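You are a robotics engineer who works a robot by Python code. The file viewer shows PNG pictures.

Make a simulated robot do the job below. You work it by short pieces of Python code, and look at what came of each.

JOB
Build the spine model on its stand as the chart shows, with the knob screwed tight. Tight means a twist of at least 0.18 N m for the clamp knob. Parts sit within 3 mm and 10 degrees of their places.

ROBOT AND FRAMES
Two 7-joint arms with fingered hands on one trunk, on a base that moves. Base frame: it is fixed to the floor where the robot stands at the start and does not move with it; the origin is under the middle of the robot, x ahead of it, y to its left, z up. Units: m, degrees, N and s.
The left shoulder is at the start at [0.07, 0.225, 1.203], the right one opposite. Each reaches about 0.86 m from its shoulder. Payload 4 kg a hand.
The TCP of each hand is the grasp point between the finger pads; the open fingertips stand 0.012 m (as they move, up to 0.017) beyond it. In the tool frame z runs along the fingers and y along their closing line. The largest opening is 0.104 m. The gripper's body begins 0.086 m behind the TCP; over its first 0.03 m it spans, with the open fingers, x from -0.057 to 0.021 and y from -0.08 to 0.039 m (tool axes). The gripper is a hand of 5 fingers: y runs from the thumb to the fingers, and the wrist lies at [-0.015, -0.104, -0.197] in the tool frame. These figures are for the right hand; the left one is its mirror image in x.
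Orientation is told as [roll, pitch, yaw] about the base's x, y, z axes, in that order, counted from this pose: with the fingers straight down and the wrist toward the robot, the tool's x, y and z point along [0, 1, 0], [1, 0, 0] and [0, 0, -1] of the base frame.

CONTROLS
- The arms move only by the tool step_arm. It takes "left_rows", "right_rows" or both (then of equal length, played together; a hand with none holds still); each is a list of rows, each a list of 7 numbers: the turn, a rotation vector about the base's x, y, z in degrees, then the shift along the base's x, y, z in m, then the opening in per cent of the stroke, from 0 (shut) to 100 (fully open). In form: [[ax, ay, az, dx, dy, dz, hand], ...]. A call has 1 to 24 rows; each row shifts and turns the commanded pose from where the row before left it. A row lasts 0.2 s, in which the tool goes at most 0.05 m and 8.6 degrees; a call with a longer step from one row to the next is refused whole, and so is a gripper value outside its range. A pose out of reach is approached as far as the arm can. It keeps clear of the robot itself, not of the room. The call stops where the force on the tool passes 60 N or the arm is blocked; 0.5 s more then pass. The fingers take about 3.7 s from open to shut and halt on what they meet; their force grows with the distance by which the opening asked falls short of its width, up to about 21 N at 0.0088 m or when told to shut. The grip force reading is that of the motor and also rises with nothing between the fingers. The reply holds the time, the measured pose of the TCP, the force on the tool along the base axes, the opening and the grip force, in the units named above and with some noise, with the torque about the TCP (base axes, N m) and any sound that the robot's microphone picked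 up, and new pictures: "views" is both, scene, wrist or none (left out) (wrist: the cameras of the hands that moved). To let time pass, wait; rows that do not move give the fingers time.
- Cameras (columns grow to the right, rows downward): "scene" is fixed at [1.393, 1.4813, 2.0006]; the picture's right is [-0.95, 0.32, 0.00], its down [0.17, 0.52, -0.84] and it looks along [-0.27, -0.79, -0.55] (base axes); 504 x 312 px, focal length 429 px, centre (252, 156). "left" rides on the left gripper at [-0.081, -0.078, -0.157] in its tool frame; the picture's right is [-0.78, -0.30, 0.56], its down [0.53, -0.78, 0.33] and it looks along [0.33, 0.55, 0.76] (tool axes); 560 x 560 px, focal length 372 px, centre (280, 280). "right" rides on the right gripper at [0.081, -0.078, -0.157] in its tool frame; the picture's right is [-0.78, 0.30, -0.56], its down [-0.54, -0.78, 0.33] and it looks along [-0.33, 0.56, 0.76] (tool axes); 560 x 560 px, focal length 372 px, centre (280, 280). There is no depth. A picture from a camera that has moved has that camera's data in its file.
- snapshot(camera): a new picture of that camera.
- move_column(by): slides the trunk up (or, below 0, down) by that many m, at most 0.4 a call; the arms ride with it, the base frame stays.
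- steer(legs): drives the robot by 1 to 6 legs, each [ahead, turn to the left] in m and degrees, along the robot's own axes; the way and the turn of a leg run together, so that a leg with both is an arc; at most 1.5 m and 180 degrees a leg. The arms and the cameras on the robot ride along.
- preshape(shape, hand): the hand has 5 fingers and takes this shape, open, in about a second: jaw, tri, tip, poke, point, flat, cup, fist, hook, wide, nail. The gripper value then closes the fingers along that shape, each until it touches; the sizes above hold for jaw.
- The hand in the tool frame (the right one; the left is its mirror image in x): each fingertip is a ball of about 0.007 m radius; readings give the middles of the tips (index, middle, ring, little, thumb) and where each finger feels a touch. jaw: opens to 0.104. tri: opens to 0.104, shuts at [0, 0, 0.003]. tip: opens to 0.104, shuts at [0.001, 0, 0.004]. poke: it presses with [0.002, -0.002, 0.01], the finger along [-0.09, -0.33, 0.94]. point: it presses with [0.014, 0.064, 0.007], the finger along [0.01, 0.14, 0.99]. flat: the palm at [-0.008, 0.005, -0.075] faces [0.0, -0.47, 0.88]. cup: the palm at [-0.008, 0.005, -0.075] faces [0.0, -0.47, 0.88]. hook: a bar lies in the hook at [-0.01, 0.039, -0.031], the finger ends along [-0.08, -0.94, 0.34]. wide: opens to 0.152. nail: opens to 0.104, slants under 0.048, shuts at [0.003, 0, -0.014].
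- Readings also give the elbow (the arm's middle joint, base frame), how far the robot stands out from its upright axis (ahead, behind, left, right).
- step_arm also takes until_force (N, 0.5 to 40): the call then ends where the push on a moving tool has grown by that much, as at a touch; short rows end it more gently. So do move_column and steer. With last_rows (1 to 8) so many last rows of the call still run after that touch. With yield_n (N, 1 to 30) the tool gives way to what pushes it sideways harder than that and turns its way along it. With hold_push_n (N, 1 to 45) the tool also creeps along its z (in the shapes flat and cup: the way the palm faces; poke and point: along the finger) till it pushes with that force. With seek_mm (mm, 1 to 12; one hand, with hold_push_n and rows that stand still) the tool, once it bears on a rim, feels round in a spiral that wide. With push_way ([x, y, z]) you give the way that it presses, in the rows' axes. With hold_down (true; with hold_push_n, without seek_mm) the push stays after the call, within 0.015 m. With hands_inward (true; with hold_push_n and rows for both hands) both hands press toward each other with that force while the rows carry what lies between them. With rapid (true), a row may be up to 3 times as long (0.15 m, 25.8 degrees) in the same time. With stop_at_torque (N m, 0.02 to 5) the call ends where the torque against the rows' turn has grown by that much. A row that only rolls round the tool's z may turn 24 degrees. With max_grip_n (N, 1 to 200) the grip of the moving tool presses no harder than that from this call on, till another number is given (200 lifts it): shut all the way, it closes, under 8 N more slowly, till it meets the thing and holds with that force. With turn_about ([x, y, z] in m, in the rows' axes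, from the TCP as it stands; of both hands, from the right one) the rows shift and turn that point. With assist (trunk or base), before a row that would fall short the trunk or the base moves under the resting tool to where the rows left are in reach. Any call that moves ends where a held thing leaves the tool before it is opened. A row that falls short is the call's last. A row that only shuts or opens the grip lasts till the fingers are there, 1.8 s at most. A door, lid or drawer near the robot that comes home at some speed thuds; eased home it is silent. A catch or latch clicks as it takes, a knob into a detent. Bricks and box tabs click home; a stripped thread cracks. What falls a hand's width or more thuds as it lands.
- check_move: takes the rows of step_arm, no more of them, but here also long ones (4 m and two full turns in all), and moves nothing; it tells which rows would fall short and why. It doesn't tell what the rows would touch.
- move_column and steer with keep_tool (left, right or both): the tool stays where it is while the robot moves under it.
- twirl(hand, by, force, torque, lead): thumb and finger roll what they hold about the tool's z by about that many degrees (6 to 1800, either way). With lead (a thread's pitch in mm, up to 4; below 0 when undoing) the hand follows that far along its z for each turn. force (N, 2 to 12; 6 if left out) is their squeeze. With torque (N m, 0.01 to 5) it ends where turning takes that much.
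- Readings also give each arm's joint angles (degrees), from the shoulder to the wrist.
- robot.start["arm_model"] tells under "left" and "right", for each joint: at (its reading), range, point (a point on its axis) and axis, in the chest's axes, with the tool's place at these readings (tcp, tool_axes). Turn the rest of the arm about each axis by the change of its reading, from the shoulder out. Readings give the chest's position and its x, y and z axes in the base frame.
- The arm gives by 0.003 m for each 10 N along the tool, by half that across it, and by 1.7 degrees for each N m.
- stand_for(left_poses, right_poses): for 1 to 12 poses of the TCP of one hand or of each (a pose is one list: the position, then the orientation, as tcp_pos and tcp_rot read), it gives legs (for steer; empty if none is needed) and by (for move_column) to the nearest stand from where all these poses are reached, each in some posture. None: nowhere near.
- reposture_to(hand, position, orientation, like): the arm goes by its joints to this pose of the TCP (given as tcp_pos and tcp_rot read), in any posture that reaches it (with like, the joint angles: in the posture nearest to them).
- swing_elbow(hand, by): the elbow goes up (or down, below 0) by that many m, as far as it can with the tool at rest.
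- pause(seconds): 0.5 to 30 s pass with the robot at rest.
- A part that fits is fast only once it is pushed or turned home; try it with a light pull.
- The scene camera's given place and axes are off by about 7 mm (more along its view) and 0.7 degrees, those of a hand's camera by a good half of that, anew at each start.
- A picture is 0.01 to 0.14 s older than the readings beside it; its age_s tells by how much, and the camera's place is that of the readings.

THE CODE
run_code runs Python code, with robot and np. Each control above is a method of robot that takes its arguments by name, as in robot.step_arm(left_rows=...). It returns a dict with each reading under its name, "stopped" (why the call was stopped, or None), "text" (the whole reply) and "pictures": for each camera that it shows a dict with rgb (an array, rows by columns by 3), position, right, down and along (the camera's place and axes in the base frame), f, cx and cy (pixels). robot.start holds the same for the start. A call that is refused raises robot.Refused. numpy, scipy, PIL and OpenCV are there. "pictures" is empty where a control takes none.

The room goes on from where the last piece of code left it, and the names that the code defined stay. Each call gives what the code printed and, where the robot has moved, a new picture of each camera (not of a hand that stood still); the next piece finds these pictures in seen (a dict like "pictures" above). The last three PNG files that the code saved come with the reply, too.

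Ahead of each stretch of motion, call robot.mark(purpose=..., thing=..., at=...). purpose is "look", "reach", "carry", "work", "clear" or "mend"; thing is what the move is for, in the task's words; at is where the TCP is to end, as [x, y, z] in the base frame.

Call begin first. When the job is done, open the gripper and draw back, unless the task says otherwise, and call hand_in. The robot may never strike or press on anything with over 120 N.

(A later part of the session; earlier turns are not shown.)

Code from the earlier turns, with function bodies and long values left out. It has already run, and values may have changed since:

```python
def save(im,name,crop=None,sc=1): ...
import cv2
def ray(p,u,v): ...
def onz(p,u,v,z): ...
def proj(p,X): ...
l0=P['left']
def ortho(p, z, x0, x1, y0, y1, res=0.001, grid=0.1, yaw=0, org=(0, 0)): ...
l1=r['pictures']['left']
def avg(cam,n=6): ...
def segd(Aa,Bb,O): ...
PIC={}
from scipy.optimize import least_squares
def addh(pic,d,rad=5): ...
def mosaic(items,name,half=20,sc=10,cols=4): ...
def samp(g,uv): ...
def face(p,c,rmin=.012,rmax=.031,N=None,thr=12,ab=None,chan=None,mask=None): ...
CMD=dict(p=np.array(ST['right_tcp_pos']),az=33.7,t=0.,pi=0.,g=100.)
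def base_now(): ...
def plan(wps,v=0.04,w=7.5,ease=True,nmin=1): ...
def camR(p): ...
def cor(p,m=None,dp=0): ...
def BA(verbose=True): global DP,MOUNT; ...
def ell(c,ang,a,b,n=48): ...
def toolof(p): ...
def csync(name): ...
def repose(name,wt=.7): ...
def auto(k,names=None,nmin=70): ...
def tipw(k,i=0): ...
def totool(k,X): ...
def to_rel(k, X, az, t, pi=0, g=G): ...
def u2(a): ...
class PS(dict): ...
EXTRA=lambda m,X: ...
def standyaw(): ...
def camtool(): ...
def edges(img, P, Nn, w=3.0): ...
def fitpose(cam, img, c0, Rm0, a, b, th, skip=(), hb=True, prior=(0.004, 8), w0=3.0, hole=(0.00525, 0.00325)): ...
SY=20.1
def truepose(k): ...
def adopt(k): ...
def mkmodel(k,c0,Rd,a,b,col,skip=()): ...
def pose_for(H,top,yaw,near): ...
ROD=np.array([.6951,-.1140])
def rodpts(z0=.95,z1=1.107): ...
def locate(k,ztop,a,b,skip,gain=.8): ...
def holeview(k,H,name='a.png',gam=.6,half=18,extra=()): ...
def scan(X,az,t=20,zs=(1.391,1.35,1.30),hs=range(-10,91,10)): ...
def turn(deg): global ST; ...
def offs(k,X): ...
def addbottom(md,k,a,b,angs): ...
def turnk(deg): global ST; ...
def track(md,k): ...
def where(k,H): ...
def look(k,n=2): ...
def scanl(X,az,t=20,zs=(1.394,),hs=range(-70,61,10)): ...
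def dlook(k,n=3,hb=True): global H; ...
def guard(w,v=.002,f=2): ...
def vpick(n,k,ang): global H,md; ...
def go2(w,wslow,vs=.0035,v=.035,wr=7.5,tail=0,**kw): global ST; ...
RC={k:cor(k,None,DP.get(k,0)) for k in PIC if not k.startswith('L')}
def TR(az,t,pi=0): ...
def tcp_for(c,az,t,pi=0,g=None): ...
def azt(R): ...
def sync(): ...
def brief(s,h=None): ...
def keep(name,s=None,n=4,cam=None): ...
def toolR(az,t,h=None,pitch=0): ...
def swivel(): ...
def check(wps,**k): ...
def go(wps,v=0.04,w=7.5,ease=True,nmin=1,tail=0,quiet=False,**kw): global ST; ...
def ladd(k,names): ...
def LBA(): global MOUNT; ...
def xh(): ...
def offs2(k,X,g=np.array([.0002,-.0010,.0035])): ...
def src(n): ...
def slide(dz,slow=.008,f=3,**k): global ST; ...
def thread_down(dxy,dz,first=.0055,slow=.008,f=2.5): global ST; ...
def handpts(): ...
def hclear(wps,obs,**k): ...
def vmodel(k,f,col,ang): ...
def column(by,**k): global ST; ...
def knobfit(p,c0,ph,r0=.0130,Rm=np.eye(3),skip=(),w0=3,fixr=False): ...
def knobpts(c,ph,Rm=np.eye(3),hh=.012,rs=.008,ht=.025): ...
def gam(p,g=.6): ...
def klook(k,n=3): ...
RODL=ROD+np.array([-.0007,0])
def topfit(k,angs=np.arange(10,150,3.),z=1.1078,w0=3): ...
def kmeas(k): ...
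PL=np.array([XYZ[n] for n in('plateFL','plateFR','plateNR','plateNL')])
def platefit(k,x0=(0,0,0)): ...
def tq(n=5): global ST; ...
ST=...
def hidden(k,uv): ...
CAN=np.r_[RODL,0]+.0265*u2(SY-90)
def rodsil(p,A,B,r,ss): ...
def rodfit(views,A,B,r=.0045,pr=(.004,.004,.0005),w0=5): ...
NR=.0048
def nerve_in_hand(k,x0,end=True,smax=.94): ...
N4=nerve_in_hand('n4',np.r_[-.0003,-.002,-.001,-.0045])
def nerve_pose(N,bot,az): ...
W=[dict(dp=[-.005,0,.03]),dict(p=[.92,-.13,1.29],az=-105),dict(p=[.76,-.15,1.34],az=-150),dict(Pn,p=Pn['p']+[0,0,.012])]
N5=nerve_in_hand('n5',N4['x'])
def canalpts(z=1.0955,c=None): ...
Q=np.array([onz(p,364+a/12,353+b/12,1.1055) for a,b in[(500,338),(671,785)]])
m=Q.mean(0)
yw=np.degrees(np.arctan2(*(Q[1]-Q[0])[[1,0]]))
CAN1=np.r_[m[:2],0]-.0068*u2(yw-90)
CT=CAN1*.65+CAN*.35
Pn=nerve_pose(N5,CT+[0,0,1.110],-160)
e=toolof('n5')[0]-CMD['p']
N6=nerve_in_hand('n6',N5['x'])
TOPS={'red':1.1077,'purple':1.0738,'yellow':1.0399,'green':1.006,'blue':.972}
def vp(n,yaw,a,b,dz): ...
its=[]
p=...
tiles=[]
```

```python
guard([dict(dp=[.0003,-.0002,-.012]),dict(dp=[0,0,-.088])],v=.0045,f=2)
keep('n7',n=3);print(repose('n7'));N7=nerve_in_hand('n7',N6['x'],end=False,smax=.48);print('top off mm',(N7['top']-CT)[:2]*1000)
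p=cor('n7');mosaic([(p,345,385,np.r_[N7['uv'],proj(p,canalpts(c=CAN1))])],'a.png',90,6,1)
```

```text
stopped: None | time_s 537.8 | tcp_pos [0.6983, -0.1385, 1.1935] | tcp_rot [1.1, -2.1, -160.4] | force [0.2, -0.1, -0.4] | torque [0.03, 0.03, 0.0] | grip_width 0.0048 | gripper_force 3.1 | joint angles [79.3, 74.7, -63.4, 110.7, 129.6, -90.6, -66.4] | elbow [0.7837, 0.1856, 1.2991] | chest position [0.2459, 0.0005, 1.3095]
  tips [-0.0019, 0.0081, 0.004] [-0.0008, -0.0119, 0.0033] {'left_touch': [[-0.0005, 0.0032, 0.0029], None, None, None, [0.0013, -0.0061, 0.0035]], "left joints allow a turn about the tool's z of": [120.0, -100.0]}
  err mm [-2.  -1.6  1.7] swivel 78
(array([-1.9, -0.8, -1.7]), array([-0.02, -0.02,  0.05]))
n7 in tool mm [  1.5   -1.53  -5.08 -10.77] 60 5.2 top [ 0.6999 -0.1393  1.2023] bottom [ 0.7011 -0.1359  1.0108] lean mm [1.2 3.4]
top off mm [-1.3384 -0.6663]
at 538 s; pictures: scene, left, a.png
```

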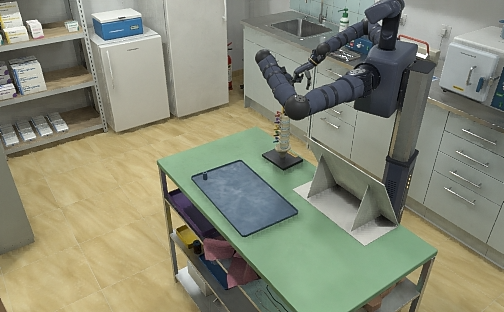

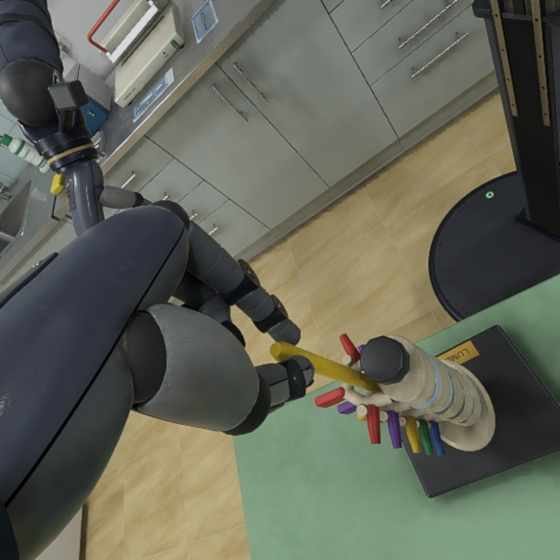

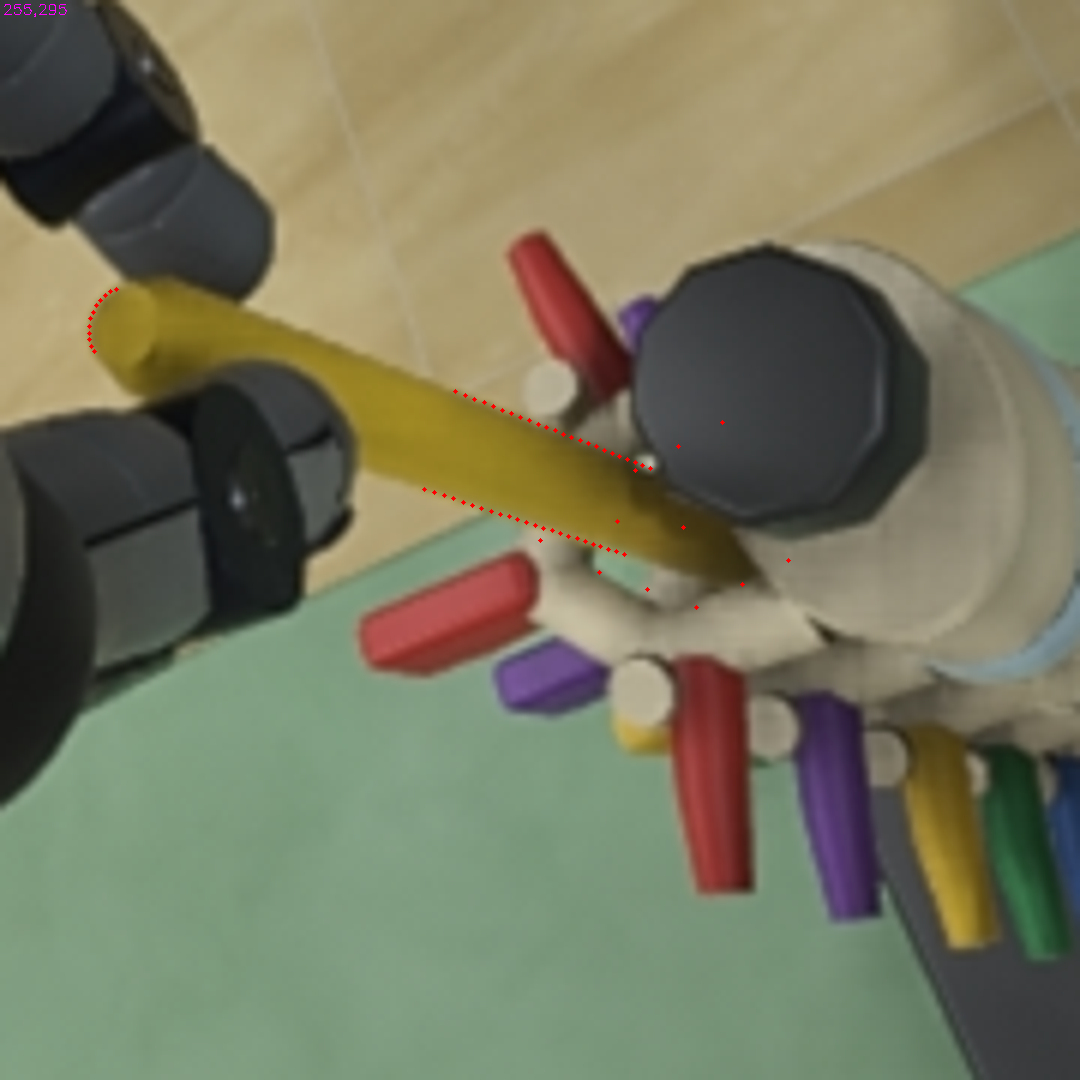

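```python
z0=ST['left_tcp_pos'][2]
rows=[[0,0,0,.0005,-.00015,-.005,0]]*4+[[0,0,0,0,0,-.005,0]]*9+[[0,0,0,0,0,-.0013,0]]*10
ST=robot.step_arm(left_rows=rows,until_force=2);brief(ST);sv={k:CMD[k] for k in('az','t','pi')};sync();CMD.update(sv)
keep('n8',n=3);print(repose('n8'));t_,R_=toolof('n8');print('top',t_+R_@N7['A'],'bottom',t_+R_@N6['B'],'went down',z0-ST['left_tcp_pos'][2])
mosaic([('n8',300,370,[proj(camtool(),N7['A'])])],'a.png',90,6,1)
```

```text
stopped: stopped in row 20 (left hand): the force on the tool changed by as much as was asked; the commanded pose now lies on the row's line, as far along as the tool got | time_s 542.3 | tcp_pos [0.7014, -0.1387, 1.1209] | tcp_rot [1.3, -2.1, -160.2] | force [-0.3, 0.2, 1.0] | torque [0.01, -0.01, 0.01] | grip_width 0.0048 | gripper_force 2.8 | joint angles [70.5, 76.3, -66.6, 112.0, 124.5, -82.9, -73.6] | elbow [0.7773, 0.1987, 1.2859] | chest position [0.2459, 0.0004, 1.3095]
  tips [-0.0019, 0.0081, 0.004] [-0.0008, -0.0119, 0.0033] {'left_touch': [[-0.0003, 0.004, 0.004], None, None, None, [0.0002, -0.0063, 0.0031]], "left joints allow a turn about the tool's z of": [130.0, -90.0]}
(array([-2. , -0. ,  0.4]), array([ 0.13,  0.09, -0.1 ]))
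top [ 0.703  -0.1393  1.1303] bottom [ 0.7034 -0.1381  0.9389] went down 0.0726
at 542 s; pictures: scene, left, a.png
```

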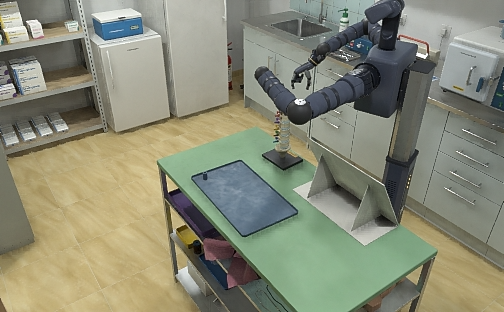

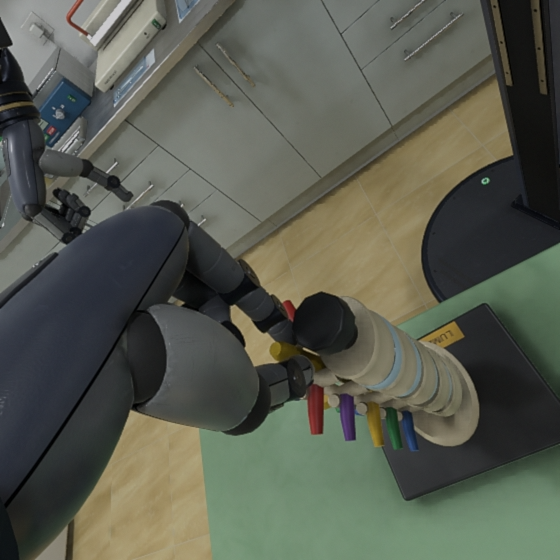

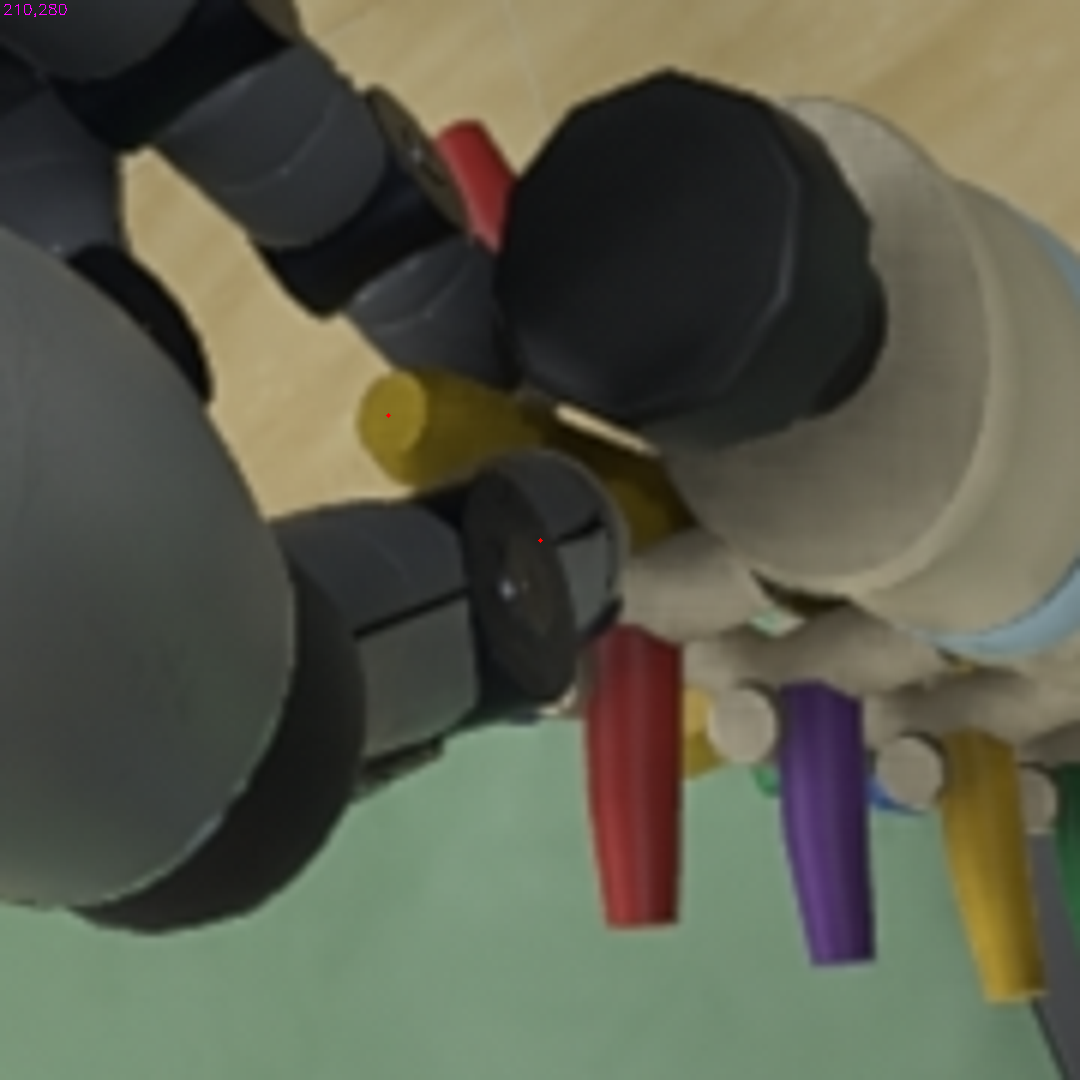

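```python
pe=[.88,-.16,1.165]
W=[dict(dp=[0,0,.035],g=22),dict(p=[.75,-.145,1.17],g=30),dict(p=pe,t=0,pi=0,g=50)]
if check(W):
    robot.mark(purpose='clear',thing='nerve rod',at=pe)
    go([dict(g=20)],quiet=True)
    go(W,v=.03)
    keep('end',n=4);print(repose('end'));p=cor('end')
    mosaic([(gam(p,.8),*proj(p,CAN+[0,0,1.02]),np.r_[proj(p,np.array([CAN+[0,0,1.1298],CAN+[0,0,.9385],np.r_[RODL,1.1328]])),proj(p,PL)])],'a.png',120,5,1)
    sc=avg('scene',8);mosaic([(sc,283,138)],'b.png',40,10,1)
```

```text
7 rows; arm clearance at swivel 60/80/100/120 [0.031 0.1   0.163 0.176] now 84 | every row is in reach
stopped: None | time_s 546.2 | tcp_pos [0.8784, -0.1599, 1.1666] | tcp_rot [0.1, 0.0, -160.4] | force [0.0, -0.1, 0.2] | torque [0.0, -0.01, 0.01] | grip_width 0.0503 | gripper_force 0.1 | joint angles [81.8, 59.6, -64.8, 65.0, 116.7, -110.2, -92.8] | elbow [0.7958, 0.1033, 1.2908] | chest position [0.2464, 0.0004, 1.308]
  tips [0.0002, 0.0321, 0.004] [0.0, -0.0338, 0.0029] {"left joints allow a turn about the tool's z of": [70.0, -260.0]}
  err mm [-1.6  0.1  1.6] swivel 73
(array([-0.7,  0.2,  0.1]), array([ 0.  , -0.03, -0.11]))
at 546 s; pictures: scene, left, a.png, b.png
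```

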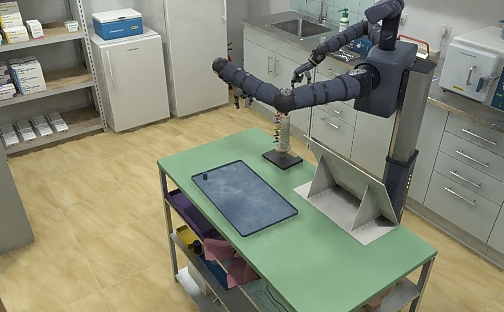

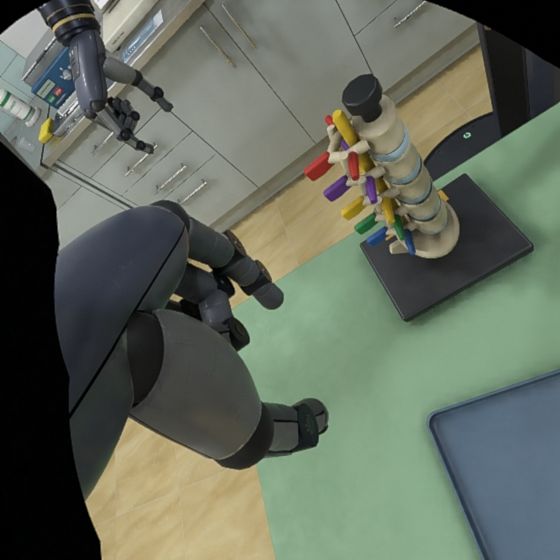

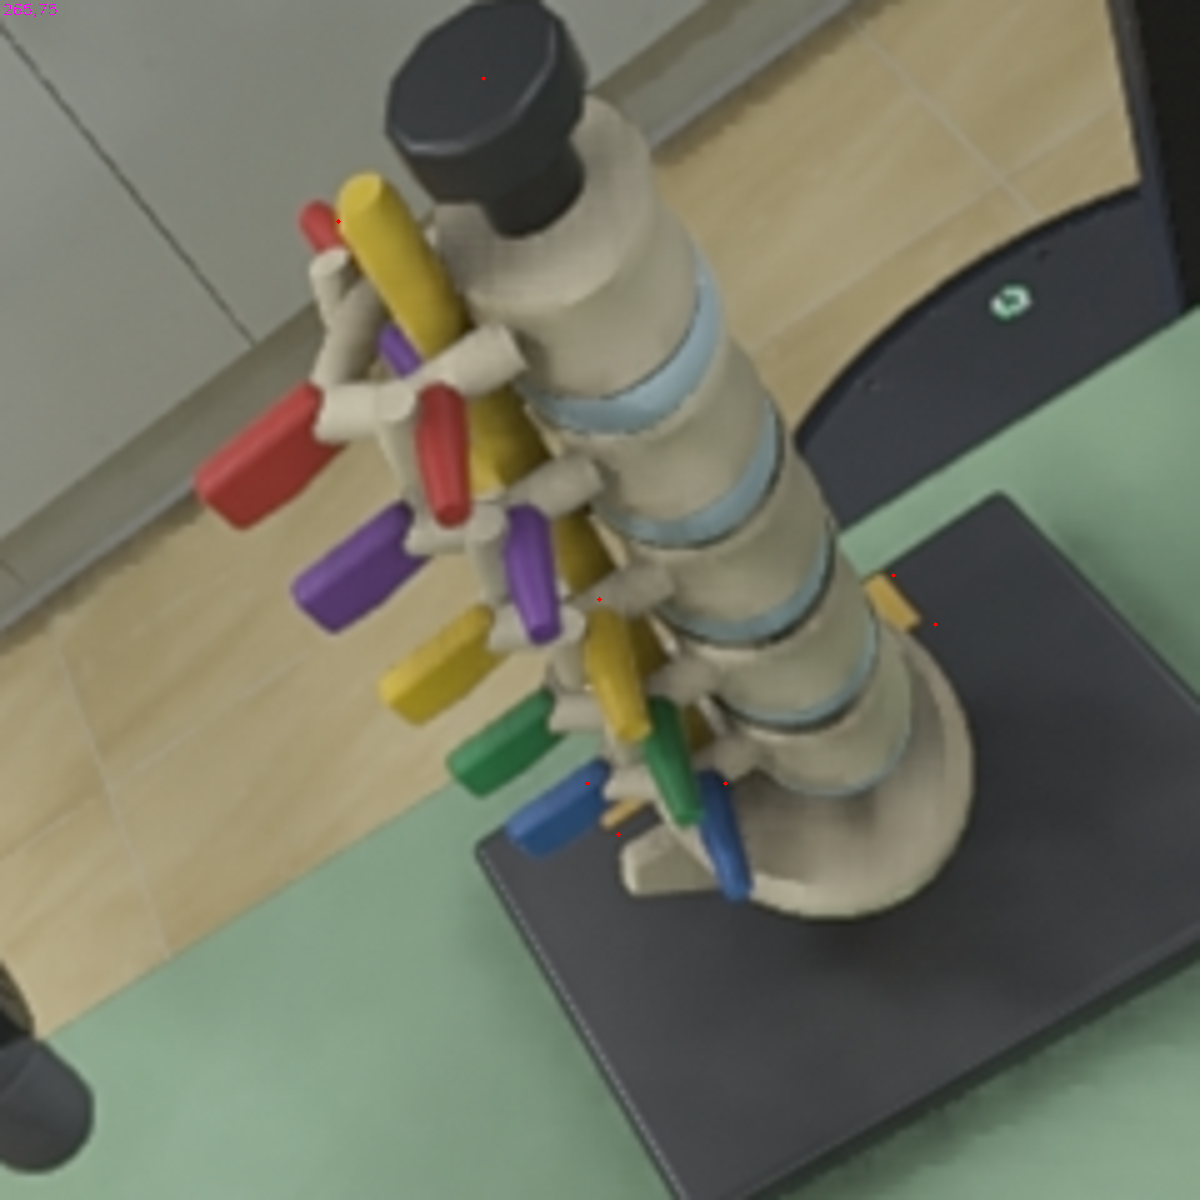

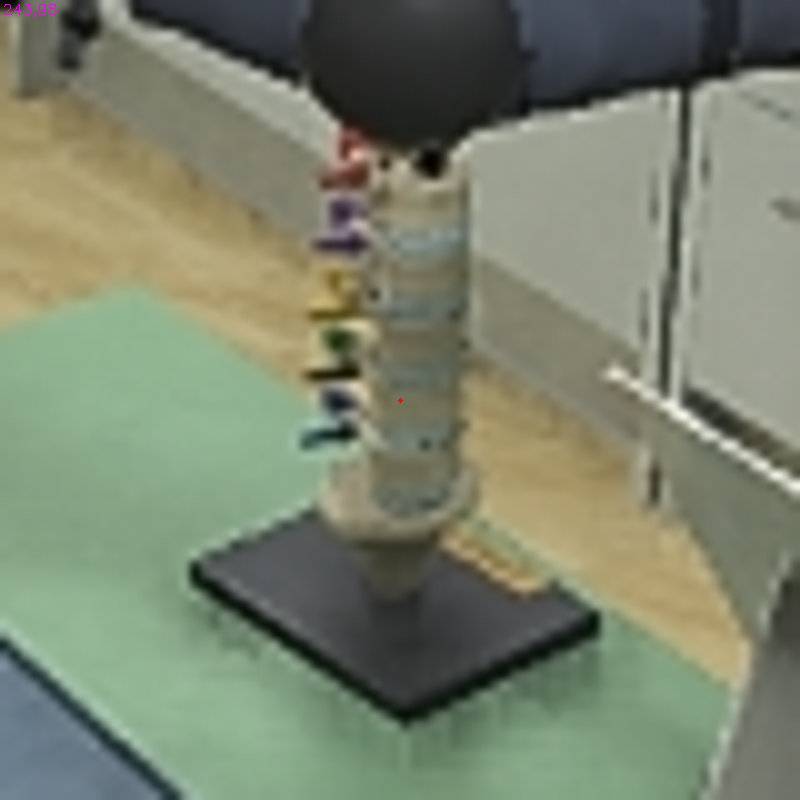

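```python
p=cor('end');loc=lambda X:np.array([(X[:2]-RODL)@u2(SY)[:2],(X[:2]-RODL)@u2(SY-90)[:2]])*1000
top=onz(p,265+361/5,75+190/5,1.1298);print('top',top,loc(top))
kf=max((knobfit(p,np.r_[RODL,1.1328],ph) for ph in(0,12,24)),key=lambda f:f['n']);print('knob',kf['n'],loc(kf['c']),kf['r'])
for a,b in[(329,265),(396,404)]: print('post',loc(onz(p,265+a/5,75+b/5,1.1055)))
for a,b in[(1000,490),(474,850)]: print('base',onz(p,265+a/5,75+b/5,.876))
print(onz(p,533.5,245,.876),onz(p,406,319,.876))
M,_=rodsil(p,top,np.r_[.7034,-.1381,.9385],NR,np.linspace(.03,.97,40))
mosaic([(gam(p,.6),375,175,proj(p,M))],'a.png',75,8,1)
keep('endR',n=2,cam='right');save(PIC['endR']['rgb'],'b.png')
```

```text
top [ 0.6997 -0.135   1.1298] [-2.237  21.5198]
knob 55 [-2.3683  1.0934] 0.013119302553896942
post [-23.0334  31.3542]
post [12.1909 34.8667]
base [ 0.6092 -0.0733  0.876 ]
base [ 0.6641 -0.2217  0.876 ]
[ 0.7284 -0.0294  0.876 ] [ 0.7826 -0.175   0.876 ]
at 546 s; pictures: a.png, b.png
```

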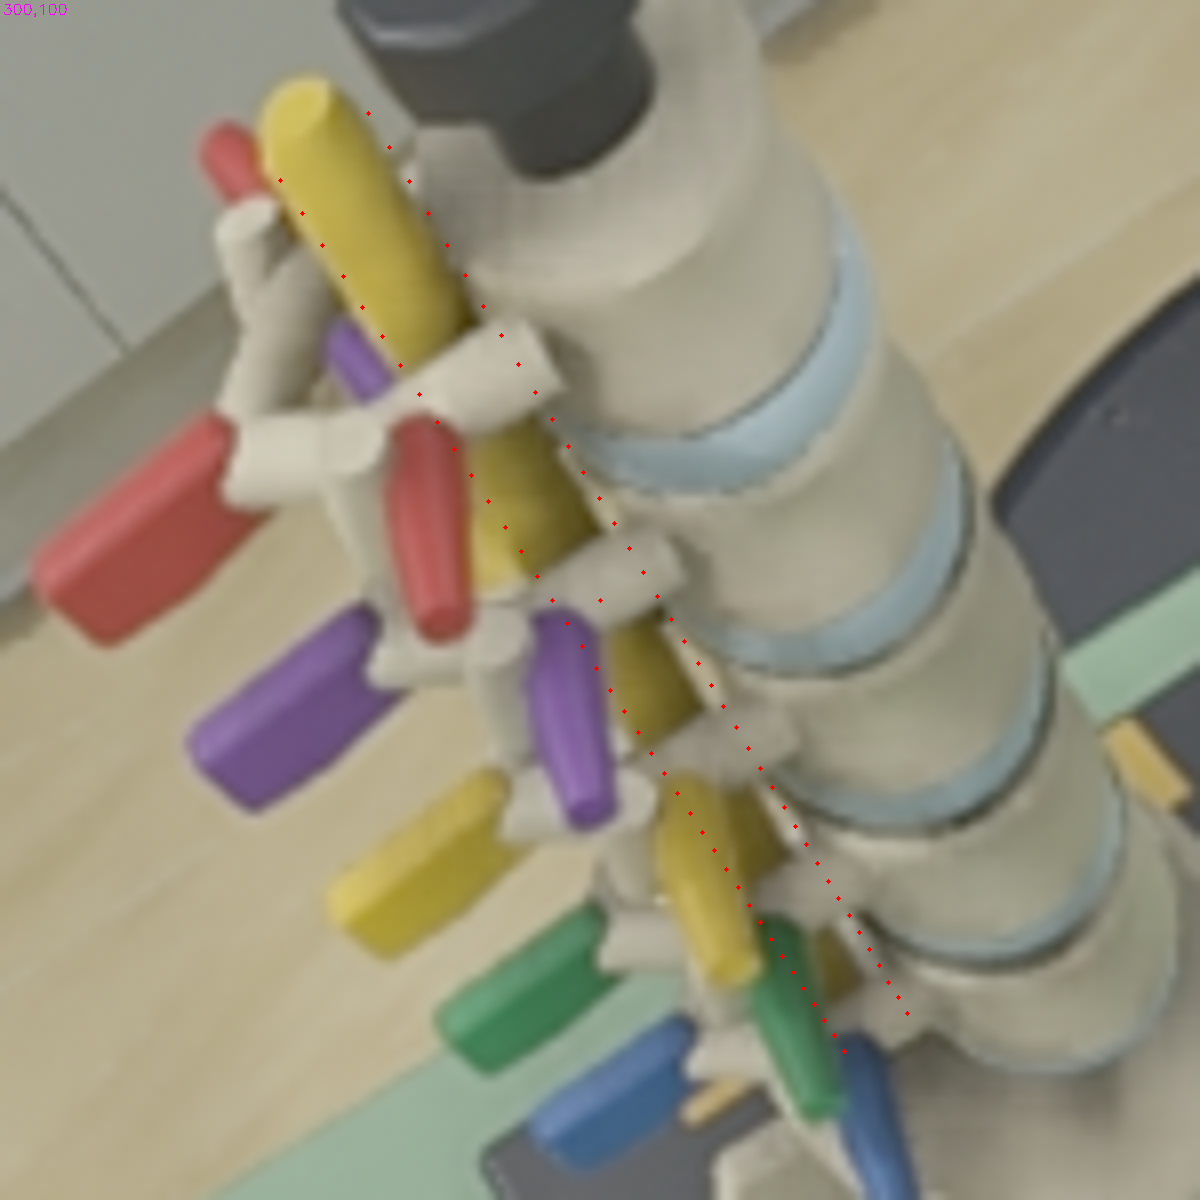

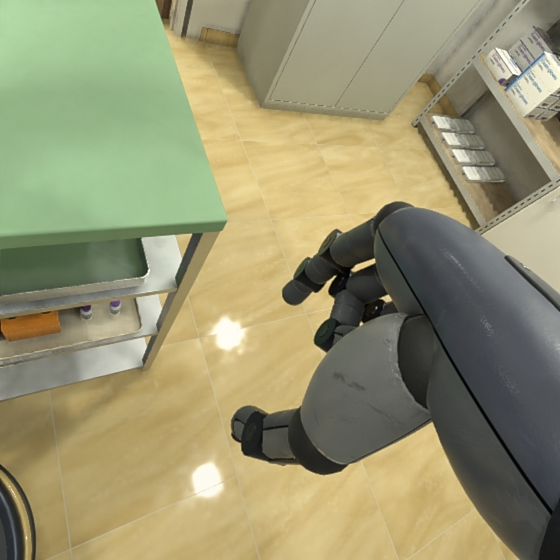

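```python
def nerve_radial(k,top_uv,off,b0=26.,lat_b=.3,name='a.png'):
    p=cor(k);W_=lambda l,r,z:np.r_[RODL,z]+(l+off[0])/1000*u2(SY)+(r+off[1])/1000*u2(SY-90)
    tp=onz(p,*top_uv,1.1298);lt,rt=loc(tp)-off;img=p['rgb'].astype(float);sat=(img[...,:2].mean(2)-img[...,2])/(img[...,:2].mean(2)+8)
    zs=np.arange(1.125,.938,-.0005);rs=np.arange(5,45,.125);I=[]
    for z in zs:
        l=lt+(lat_b-lt)*(1.1298-z)/.191;uv=proj(p,np.array([W_(l,r,z) for r in rs]));I.append(np.stack([samp(img[...,c],uv) for c in range(3)],1))
    I=(255*(np.clip(np.array(I),0,255)/255)**.6).astype(np.uint8);I=np.repeat(I,3,0).copy()
    for r in(15,20,25,30,35): I[::4,int((r-5)*8)]=(255,0,0);cv2.putText(I,str(r),(int((r-5)*8)+2,12),0,.4,(0,0,255),1)
    for z in np.arange(1.12,.93,-.02): cv2.putText(I,'%.2f'%z,(2,int((1.125-z)*6000)),0,.4,(0,0,255),1)
    print('top',lt,rt);save(I,name)
nerve_radial('end',(265+361/5,75+190/5),np.array([-2.3,1.0]))
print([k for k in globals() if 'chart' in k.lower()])
save(RC['r0']['rgb'],'b.png',sc=1.5)
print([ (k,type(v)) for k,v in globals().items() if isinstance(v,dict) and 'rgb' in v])
```

```text
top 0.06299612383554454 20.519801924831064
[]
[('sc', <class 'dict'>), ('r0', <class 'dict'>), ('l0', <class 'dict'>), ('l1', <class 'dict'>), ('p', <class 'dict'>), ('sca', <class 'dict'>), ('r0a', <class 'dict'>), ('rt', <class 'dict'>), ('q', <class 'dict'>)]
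at 546 s; pictures: a.png, b.png
```

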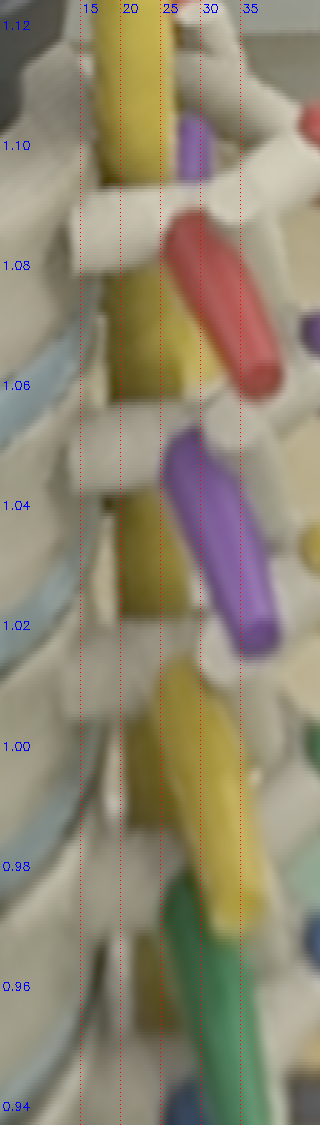

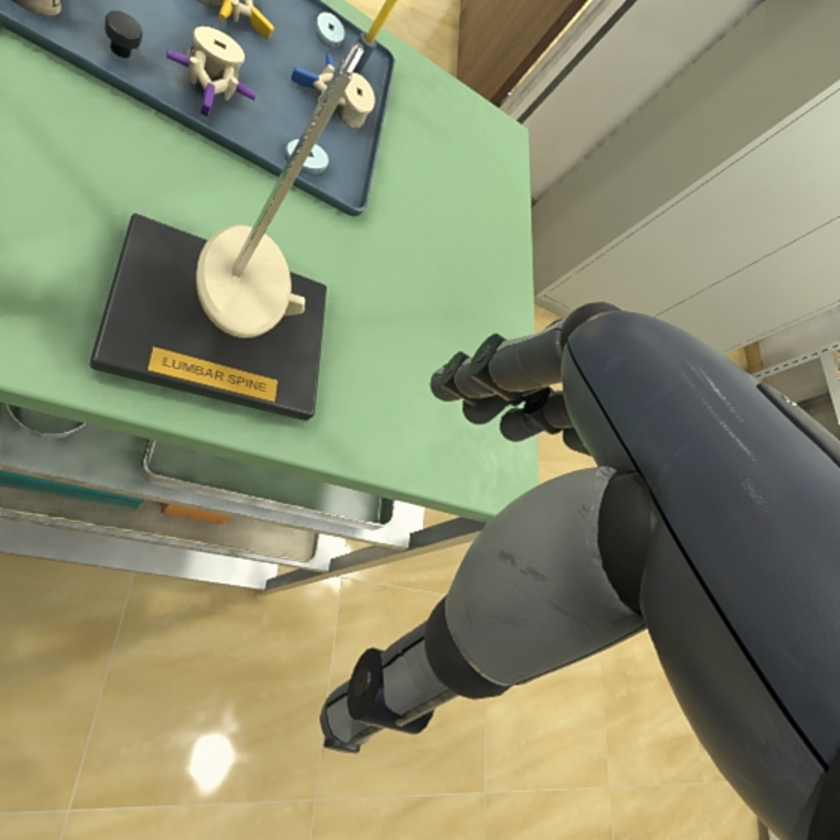

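```python
def chartimg(p,res=.0005):
    o=np.array([.7066,.1025,1.128]);ex=np.array([.026,-.0862,0]);ex/=np.linalg.norm(ex);ey=np.array([-.0425,-.0128,-.0795]);ey/=np.linalg.norm(ey)
    U,V=np.meshgrid(np.arange(-.45,.02,res),np.arange(-.02,.32,res));uv=proj(p,o+U[...,None]*ex+V[...,None]*ey).astype(np.float32)-.5
    return cv2.remap(np.ascontiguousarray(p['rgb']).astype(np.uint8),uv[...,0],uv[...,1],cv2.INTER_CUBIC)
save(chartimg(l1),'a.png');save(chartimg(l0),'b.png')
its=[]
for k in('after_p','after_g','dr4'):
    q=RC[k];uv=proj(q,np.r_[ROD,.977]);its.append((q,*uv))
mosaic(its,'c.png',80,3,3)
```

```text
at 546 s; pictures: a.png, b.png, c.png
```

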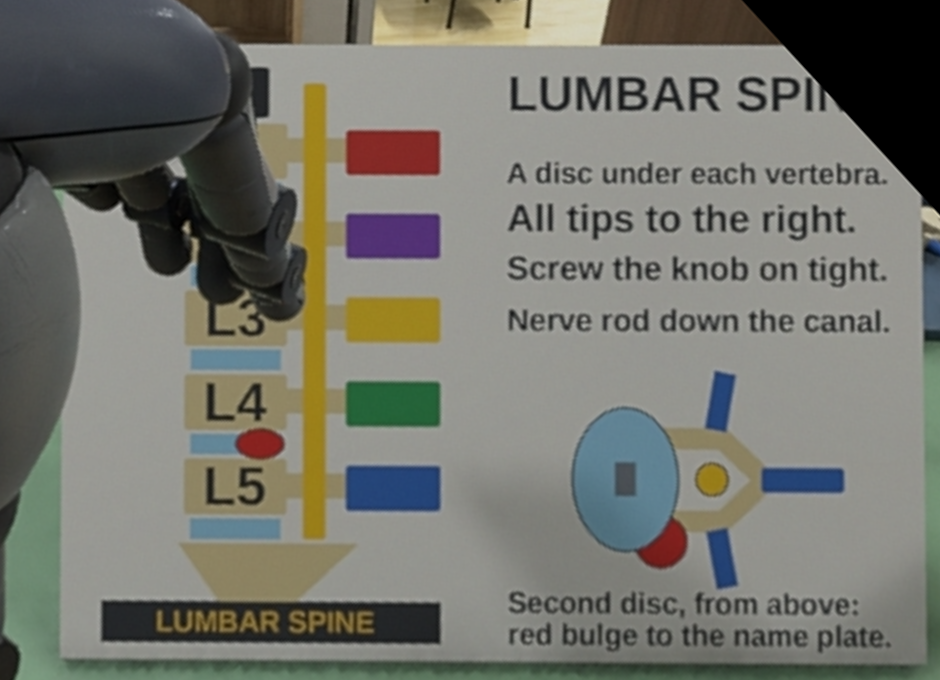

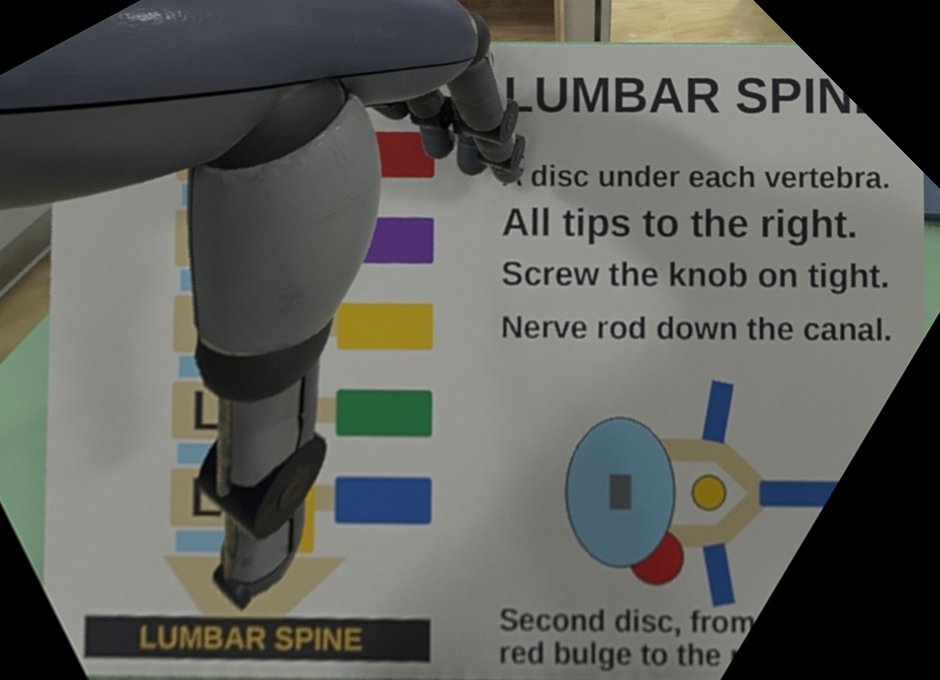

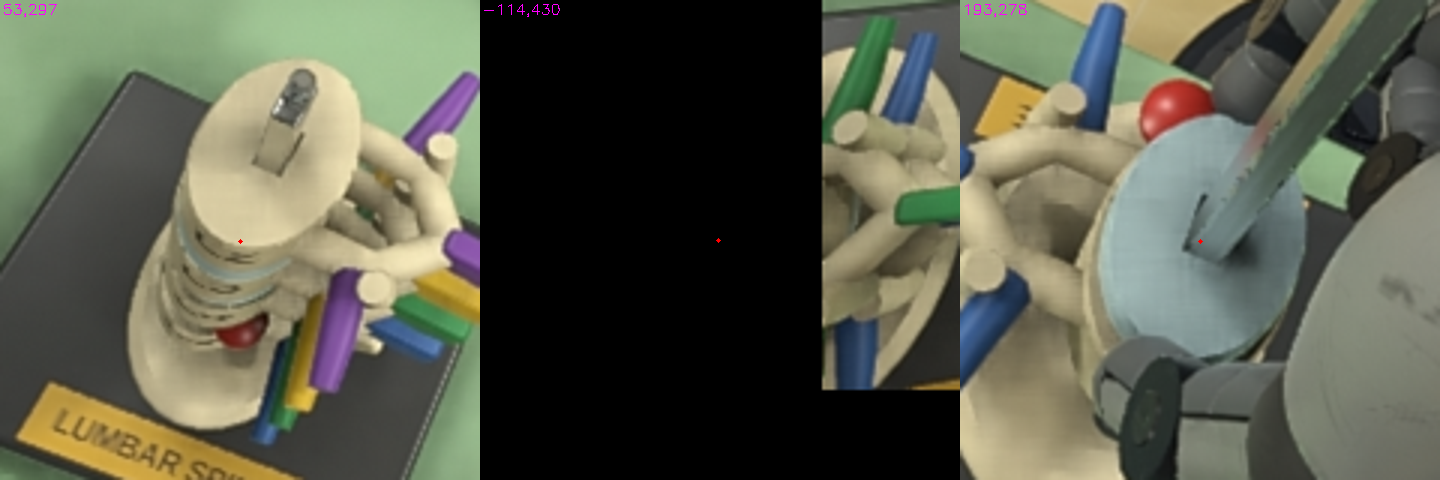

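```python
ST=robot.pause(seconds=6);brief(ST)
keep('end2',n=4);repose('end2')
a,b=PIC['end']['rgb'].astype(float),PIC['end2']['rgb'].astype(float)
mosaic([(gam(PIC['end'],.7),375,165),(gam(PIC['end2'],.7),375,165),(dict(rgb=np.clip(128+4*(b-a),0,255)),375,165)],'a.png',80,3,3)
t_,R_=toolof('end2');Wr=t_+R_@np.array([.015,-.104,-.197]);print('camera to forearm axis',segd(np.array(ST['left_elbow'])[None],Wr[None],PIC['end2']['position'][None]))
```

```text
stopped: None | time_s 552.2 | tcp_pos [0.8783, -0.16, 1.1662] | tcp_rot [0.1, 0.0, -160.4] | force [0.3, 0.0, 0.2] | torque [-0.04, -0.03, 0.02] | grip_width 0.0503 | gripper_force 0.1 | joint angles [81.7, 59.7, -64.8, 65.2, 116.7, -110.1, -92.7] | elbow [0.7958, 0.1033, 1.2908] | chest position [0.2466, 0.0004, 1.3082]
  tips [0.0002, 0.0321, 0.004] [0.0, -0.0338, 0.0029] {'left_mean force': [0.06, -0.1, 0.14], 'right_mean force': [0.02, 0.0, 0.08]}
camera to forearm axis [0.0165]
at 552 s; pictures: scene, a.png
```

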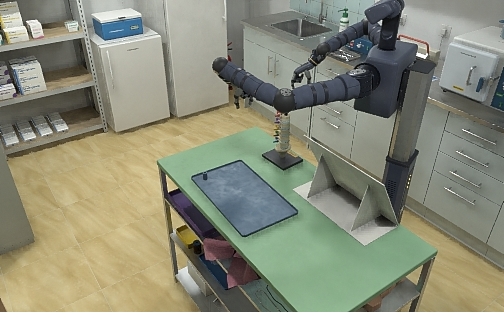

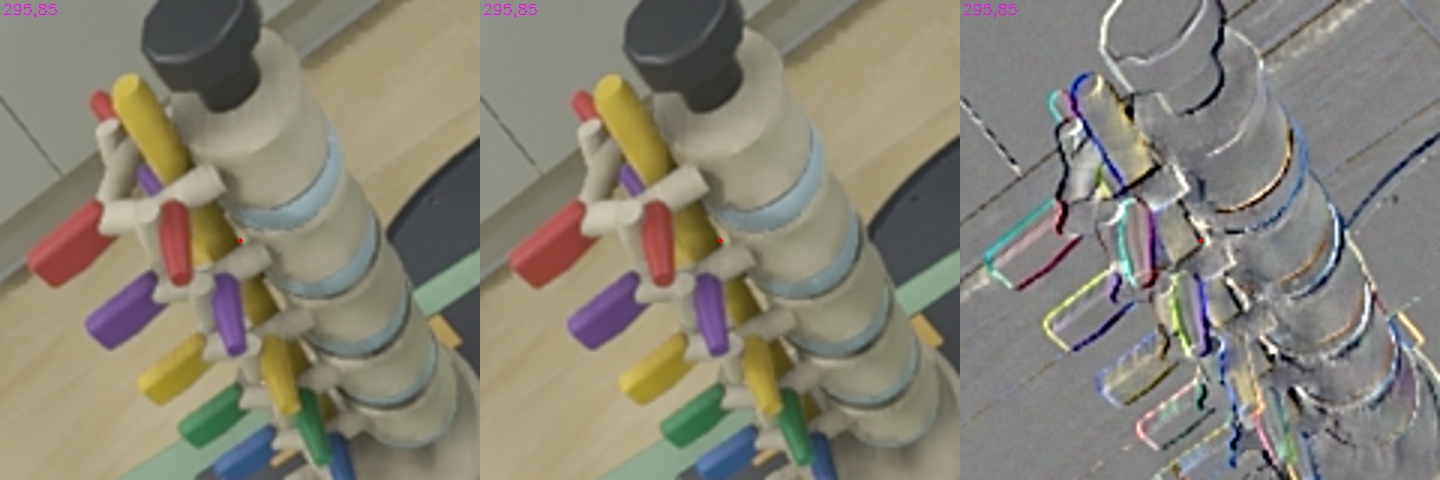

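```python
pe=[.86,-.08,1.175];W=[dict(p=pe,az=-122)]
if check(W):
    robot.mark(purpose='mend',thing='left wrist, folded too close to the forearm',at=pe)
    go(W,v=.03)
    keep('end3',n=4);repose('end3');p=cor('end3')
    t_,R_=toolof('end3');Wr=t_+R_@np.array([.015,-.104,-.197]);print('camera to forearm axis',segd(np.array(ST['left_elbow'])[None],Wr[None],p['position'][None]))
    kf=max((knobfit(p,np.r_[RODL,1.1328],ph) for ph in(0,12,24)),key=lambda f:f['n']);print('knob',kf['n'],loc(kf['c']),kf['r'])
    mosaic([(gam(p,.8),*proj(p,CAN+[0,0,1.04]),proj(p,np.array([kf['c'],kf['c']+.021*u2(SY-90)-[0,0,.003]])))],'a.png',110,5,1)
```

```text
7 rows; arm clearance at swivel 60/80/100/120 [0.072 0.128 0.167 0.197] now 73 | every row is in reach
stopped: None | time_s 554.1 | tcp_pos [0.8601, -0.0782, 1.175] | tcp_rot [0.0, 0.3, -122.4] | force [0.2, -0.3, -0.3] | torque [-0.01, -0.01, -0.01] | grip_width 0.0503 | gripper_force 0.0 | joint angles [73.5, 86.7, -61.3, 92.5, 122.3, -85.1, -61.9] | elbow [0.7508, 0.2481, 1.3059] | chest position [0.2468, 0.0003, 1.3082]
  tips [0.0002, 0.0321, 0.004] [0.0, -0.0338, 0.0029] {"left joints allow a turn about the tool's z of": [120.0, -140.0]}
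  err mm [0.1 1.8 0. ] swivel 80
camera to forearm axis [0.0671]
knob 59 [ 0.2637 -0.4101] 0.012844834195740649
at 554 s; pictures: scene, left, a.png
```

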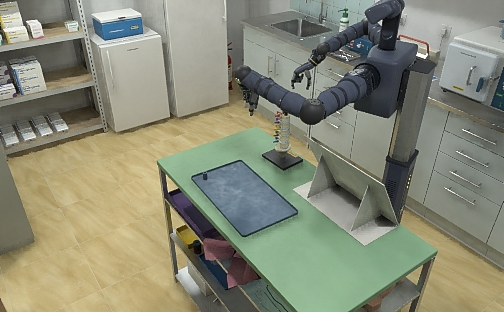

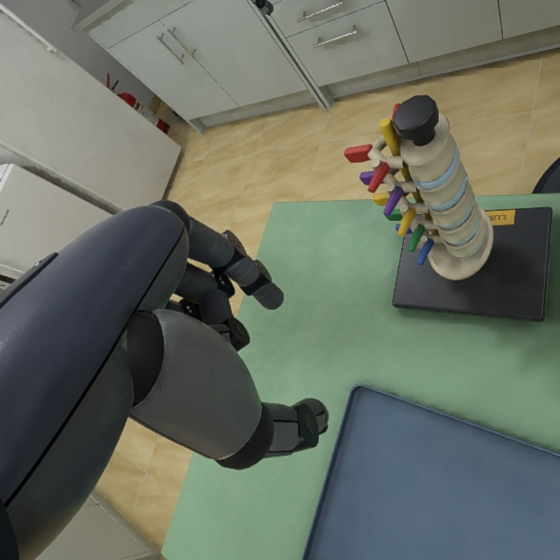

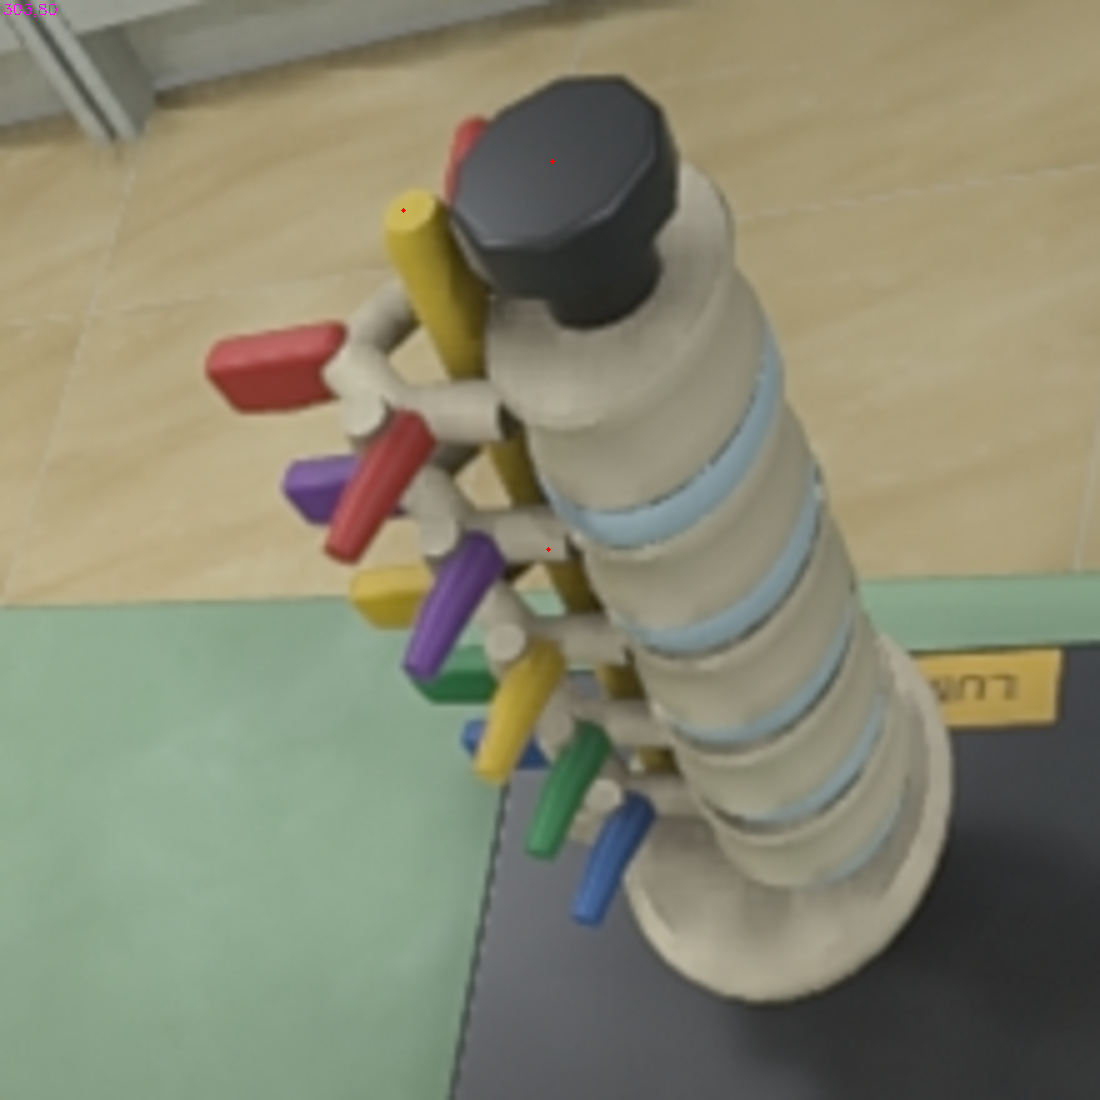

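```python
pa=cor('end');pb=cor('end3');ka=max((knobfit(pa,np.r_[RODL,1.1328],ph) for ph in(0,12,24)),key=lambda f:f['n'])
pa['position']=pa['position']+np.r_[RODL,1.1328]-ka['c'];pb['position']=pb['position']+np.r_[RODL,1.1328]-kf['c']
Ea=np.array([(420,235),(462,305),(545,432),(598,530),(660,615),(700,698),(757,790),(788,855),(840,930),(860,975)])/8+[300,100]
Ea2=np.array([(272,185),(330,280),(385,350)])/8+[300,100]
Eb=np.array([(390,258),(420,325),(442,370),(490,462),(510,502),(550,575),(565,608),(598,668),(610,695),(640,755),(646,768)])/5+[303,80]
Wl=lambda l,r,z:np.r_[RODL,z]+l/1000*u2(SY)+r/1000*u2(SY-90)
def res(x):
    A,B=Wl(x[0],x[1],x[4]),Wl(x[2],x[3],.9385);d=(B-A)/np.linalg.norm(B-A);out=[]
    for p,E in((pa,Ea),(pa,Ea2),(pb,Eb)):
        for e in E:
            o,v=ray(p,*e);n=np.cross(v,d);n/=np.linalg.norm(n);out.append((abs((o-A)@n)-.005)*1000/.3)
    return np.r_[out,(proj(pa,A)-(265+361/5,75+190/5))/.5,(proj(pb,A)-(303+411/5,80+212/5))/.5,(x[4]-1.13)/.001]
s=least_squares(res,[0,21,0,27,1.13],x_scale=[1,1,1,1,.001]);x=s.x;print(x,s.cost,np.sqrt(np.diag(np.linalg.inv(s.jac.T@s.jac))))
mid=(x[:2]+x[2:4])/2;print('middle',mid,np.hypot(mid[0],mid[1]-27),'foot',np.hypot(x[2],x[3]-27),'lean',np.degrees(np.hypot(*(x[:2]-x[2:4]))/191))
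print([loc(onz(pb,*uv,.876)).round(1) for uv in[(552,208),(545,318.5),(392,305)]],[loc(onz(pa,*uv,.876)).round(1) for uv in[(465,173),(533.5,245),(406,319),(359.8,245)]])
```

```text
[-0.9375 21.1175 -1.9859 27.1473  1.1287] 25.837416084951876 [0.3373 0.1251 0.4157 0.1609 0.0004]
middle [-1.4617 24.1324] 3.218655798248951 foot 1.9913435686875773 lean 1.8359477910510165
[array([-62.9, -68.6]), array([ 62.8, -69.7]), array([63.6, 89.8])] [array([-63.7, -68.6]), array([ 63.3, -68.8]), array([64.2, 86.5]), array([-63.1,  89.7])]
at 554 s; pictures: none, as the robot has not moved
```

```python
def strip(p,A,B):
    d=(B-A)/np.linalg.norm(B-A);n=np.cross(d,A-p['position']);n/=np.linalg.norm(n)
    if n@u2(SY-90)<0: n=-n
    ss=np.linspace(0,1,382);rs=np.arange(-14,14,.0625)/1000;uv=proj(p,A+ss[:,None,None]*(B-A)+rs[None,:,None]*n).astype(np.float32)-.5
    I=cv2.remap(np.ascontiguousarray(gam(p,.6)['rgb']).astype(np.uint8),uv[...,0],uv[...,1],cv2.INTER_CUBIC);I=np.repeat(I,3,0).copy()
    for r in(-5,5): I[::6,int((r+14)*16)]=(255,0,0)
    print('strip axis (lateral, radial)',n@u2(SY),n@u2(SY-90));return I
A,B=Wl(x[0],x[1],x[4]),Wl(x[2],x[3],.9385)
save(np.hstack([strip(pa,A,B),strip(pb,A,B)]),'a.png')
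def sacfit(p,angs,x0):
    t=np.radians(angs);x=np.array(x0,float)
    mod=lambda x,t:np.array([Wl(x[0]+x[2]*np.cos(a),x[1]+x[3]*np.sin(a),.938) for a in t])
    return proj(p,mod(x,t))
save(np.hstack([ortho(gam(q,.8),z,-.06,.07,-.06,.06,res=.00025,grid=.01,yaw=SY-90,org=RODL)[:520,:480] for q,z in((pa,.9375),(pb,.9375),(cor('n8'),.9375))]),'b.png')
save(np.hstack([ortho(gam(q,.8),1.0965,0,.05,-.03,.03,res=.000125,grid=.005,yaw=SY-90,org=RODL)[:400,:480] for q in(cor('n5'),cor('n6'),cor('n7'))]),'c.png')
```

```text
strip axis (lateral, radial) -0.054469585290649075 0.998004456813798
strip axis (lateral, radial) 0.47731967332751557 0.8783678550982942
at 554 s; pictures: a.png, b.png, c.png
```

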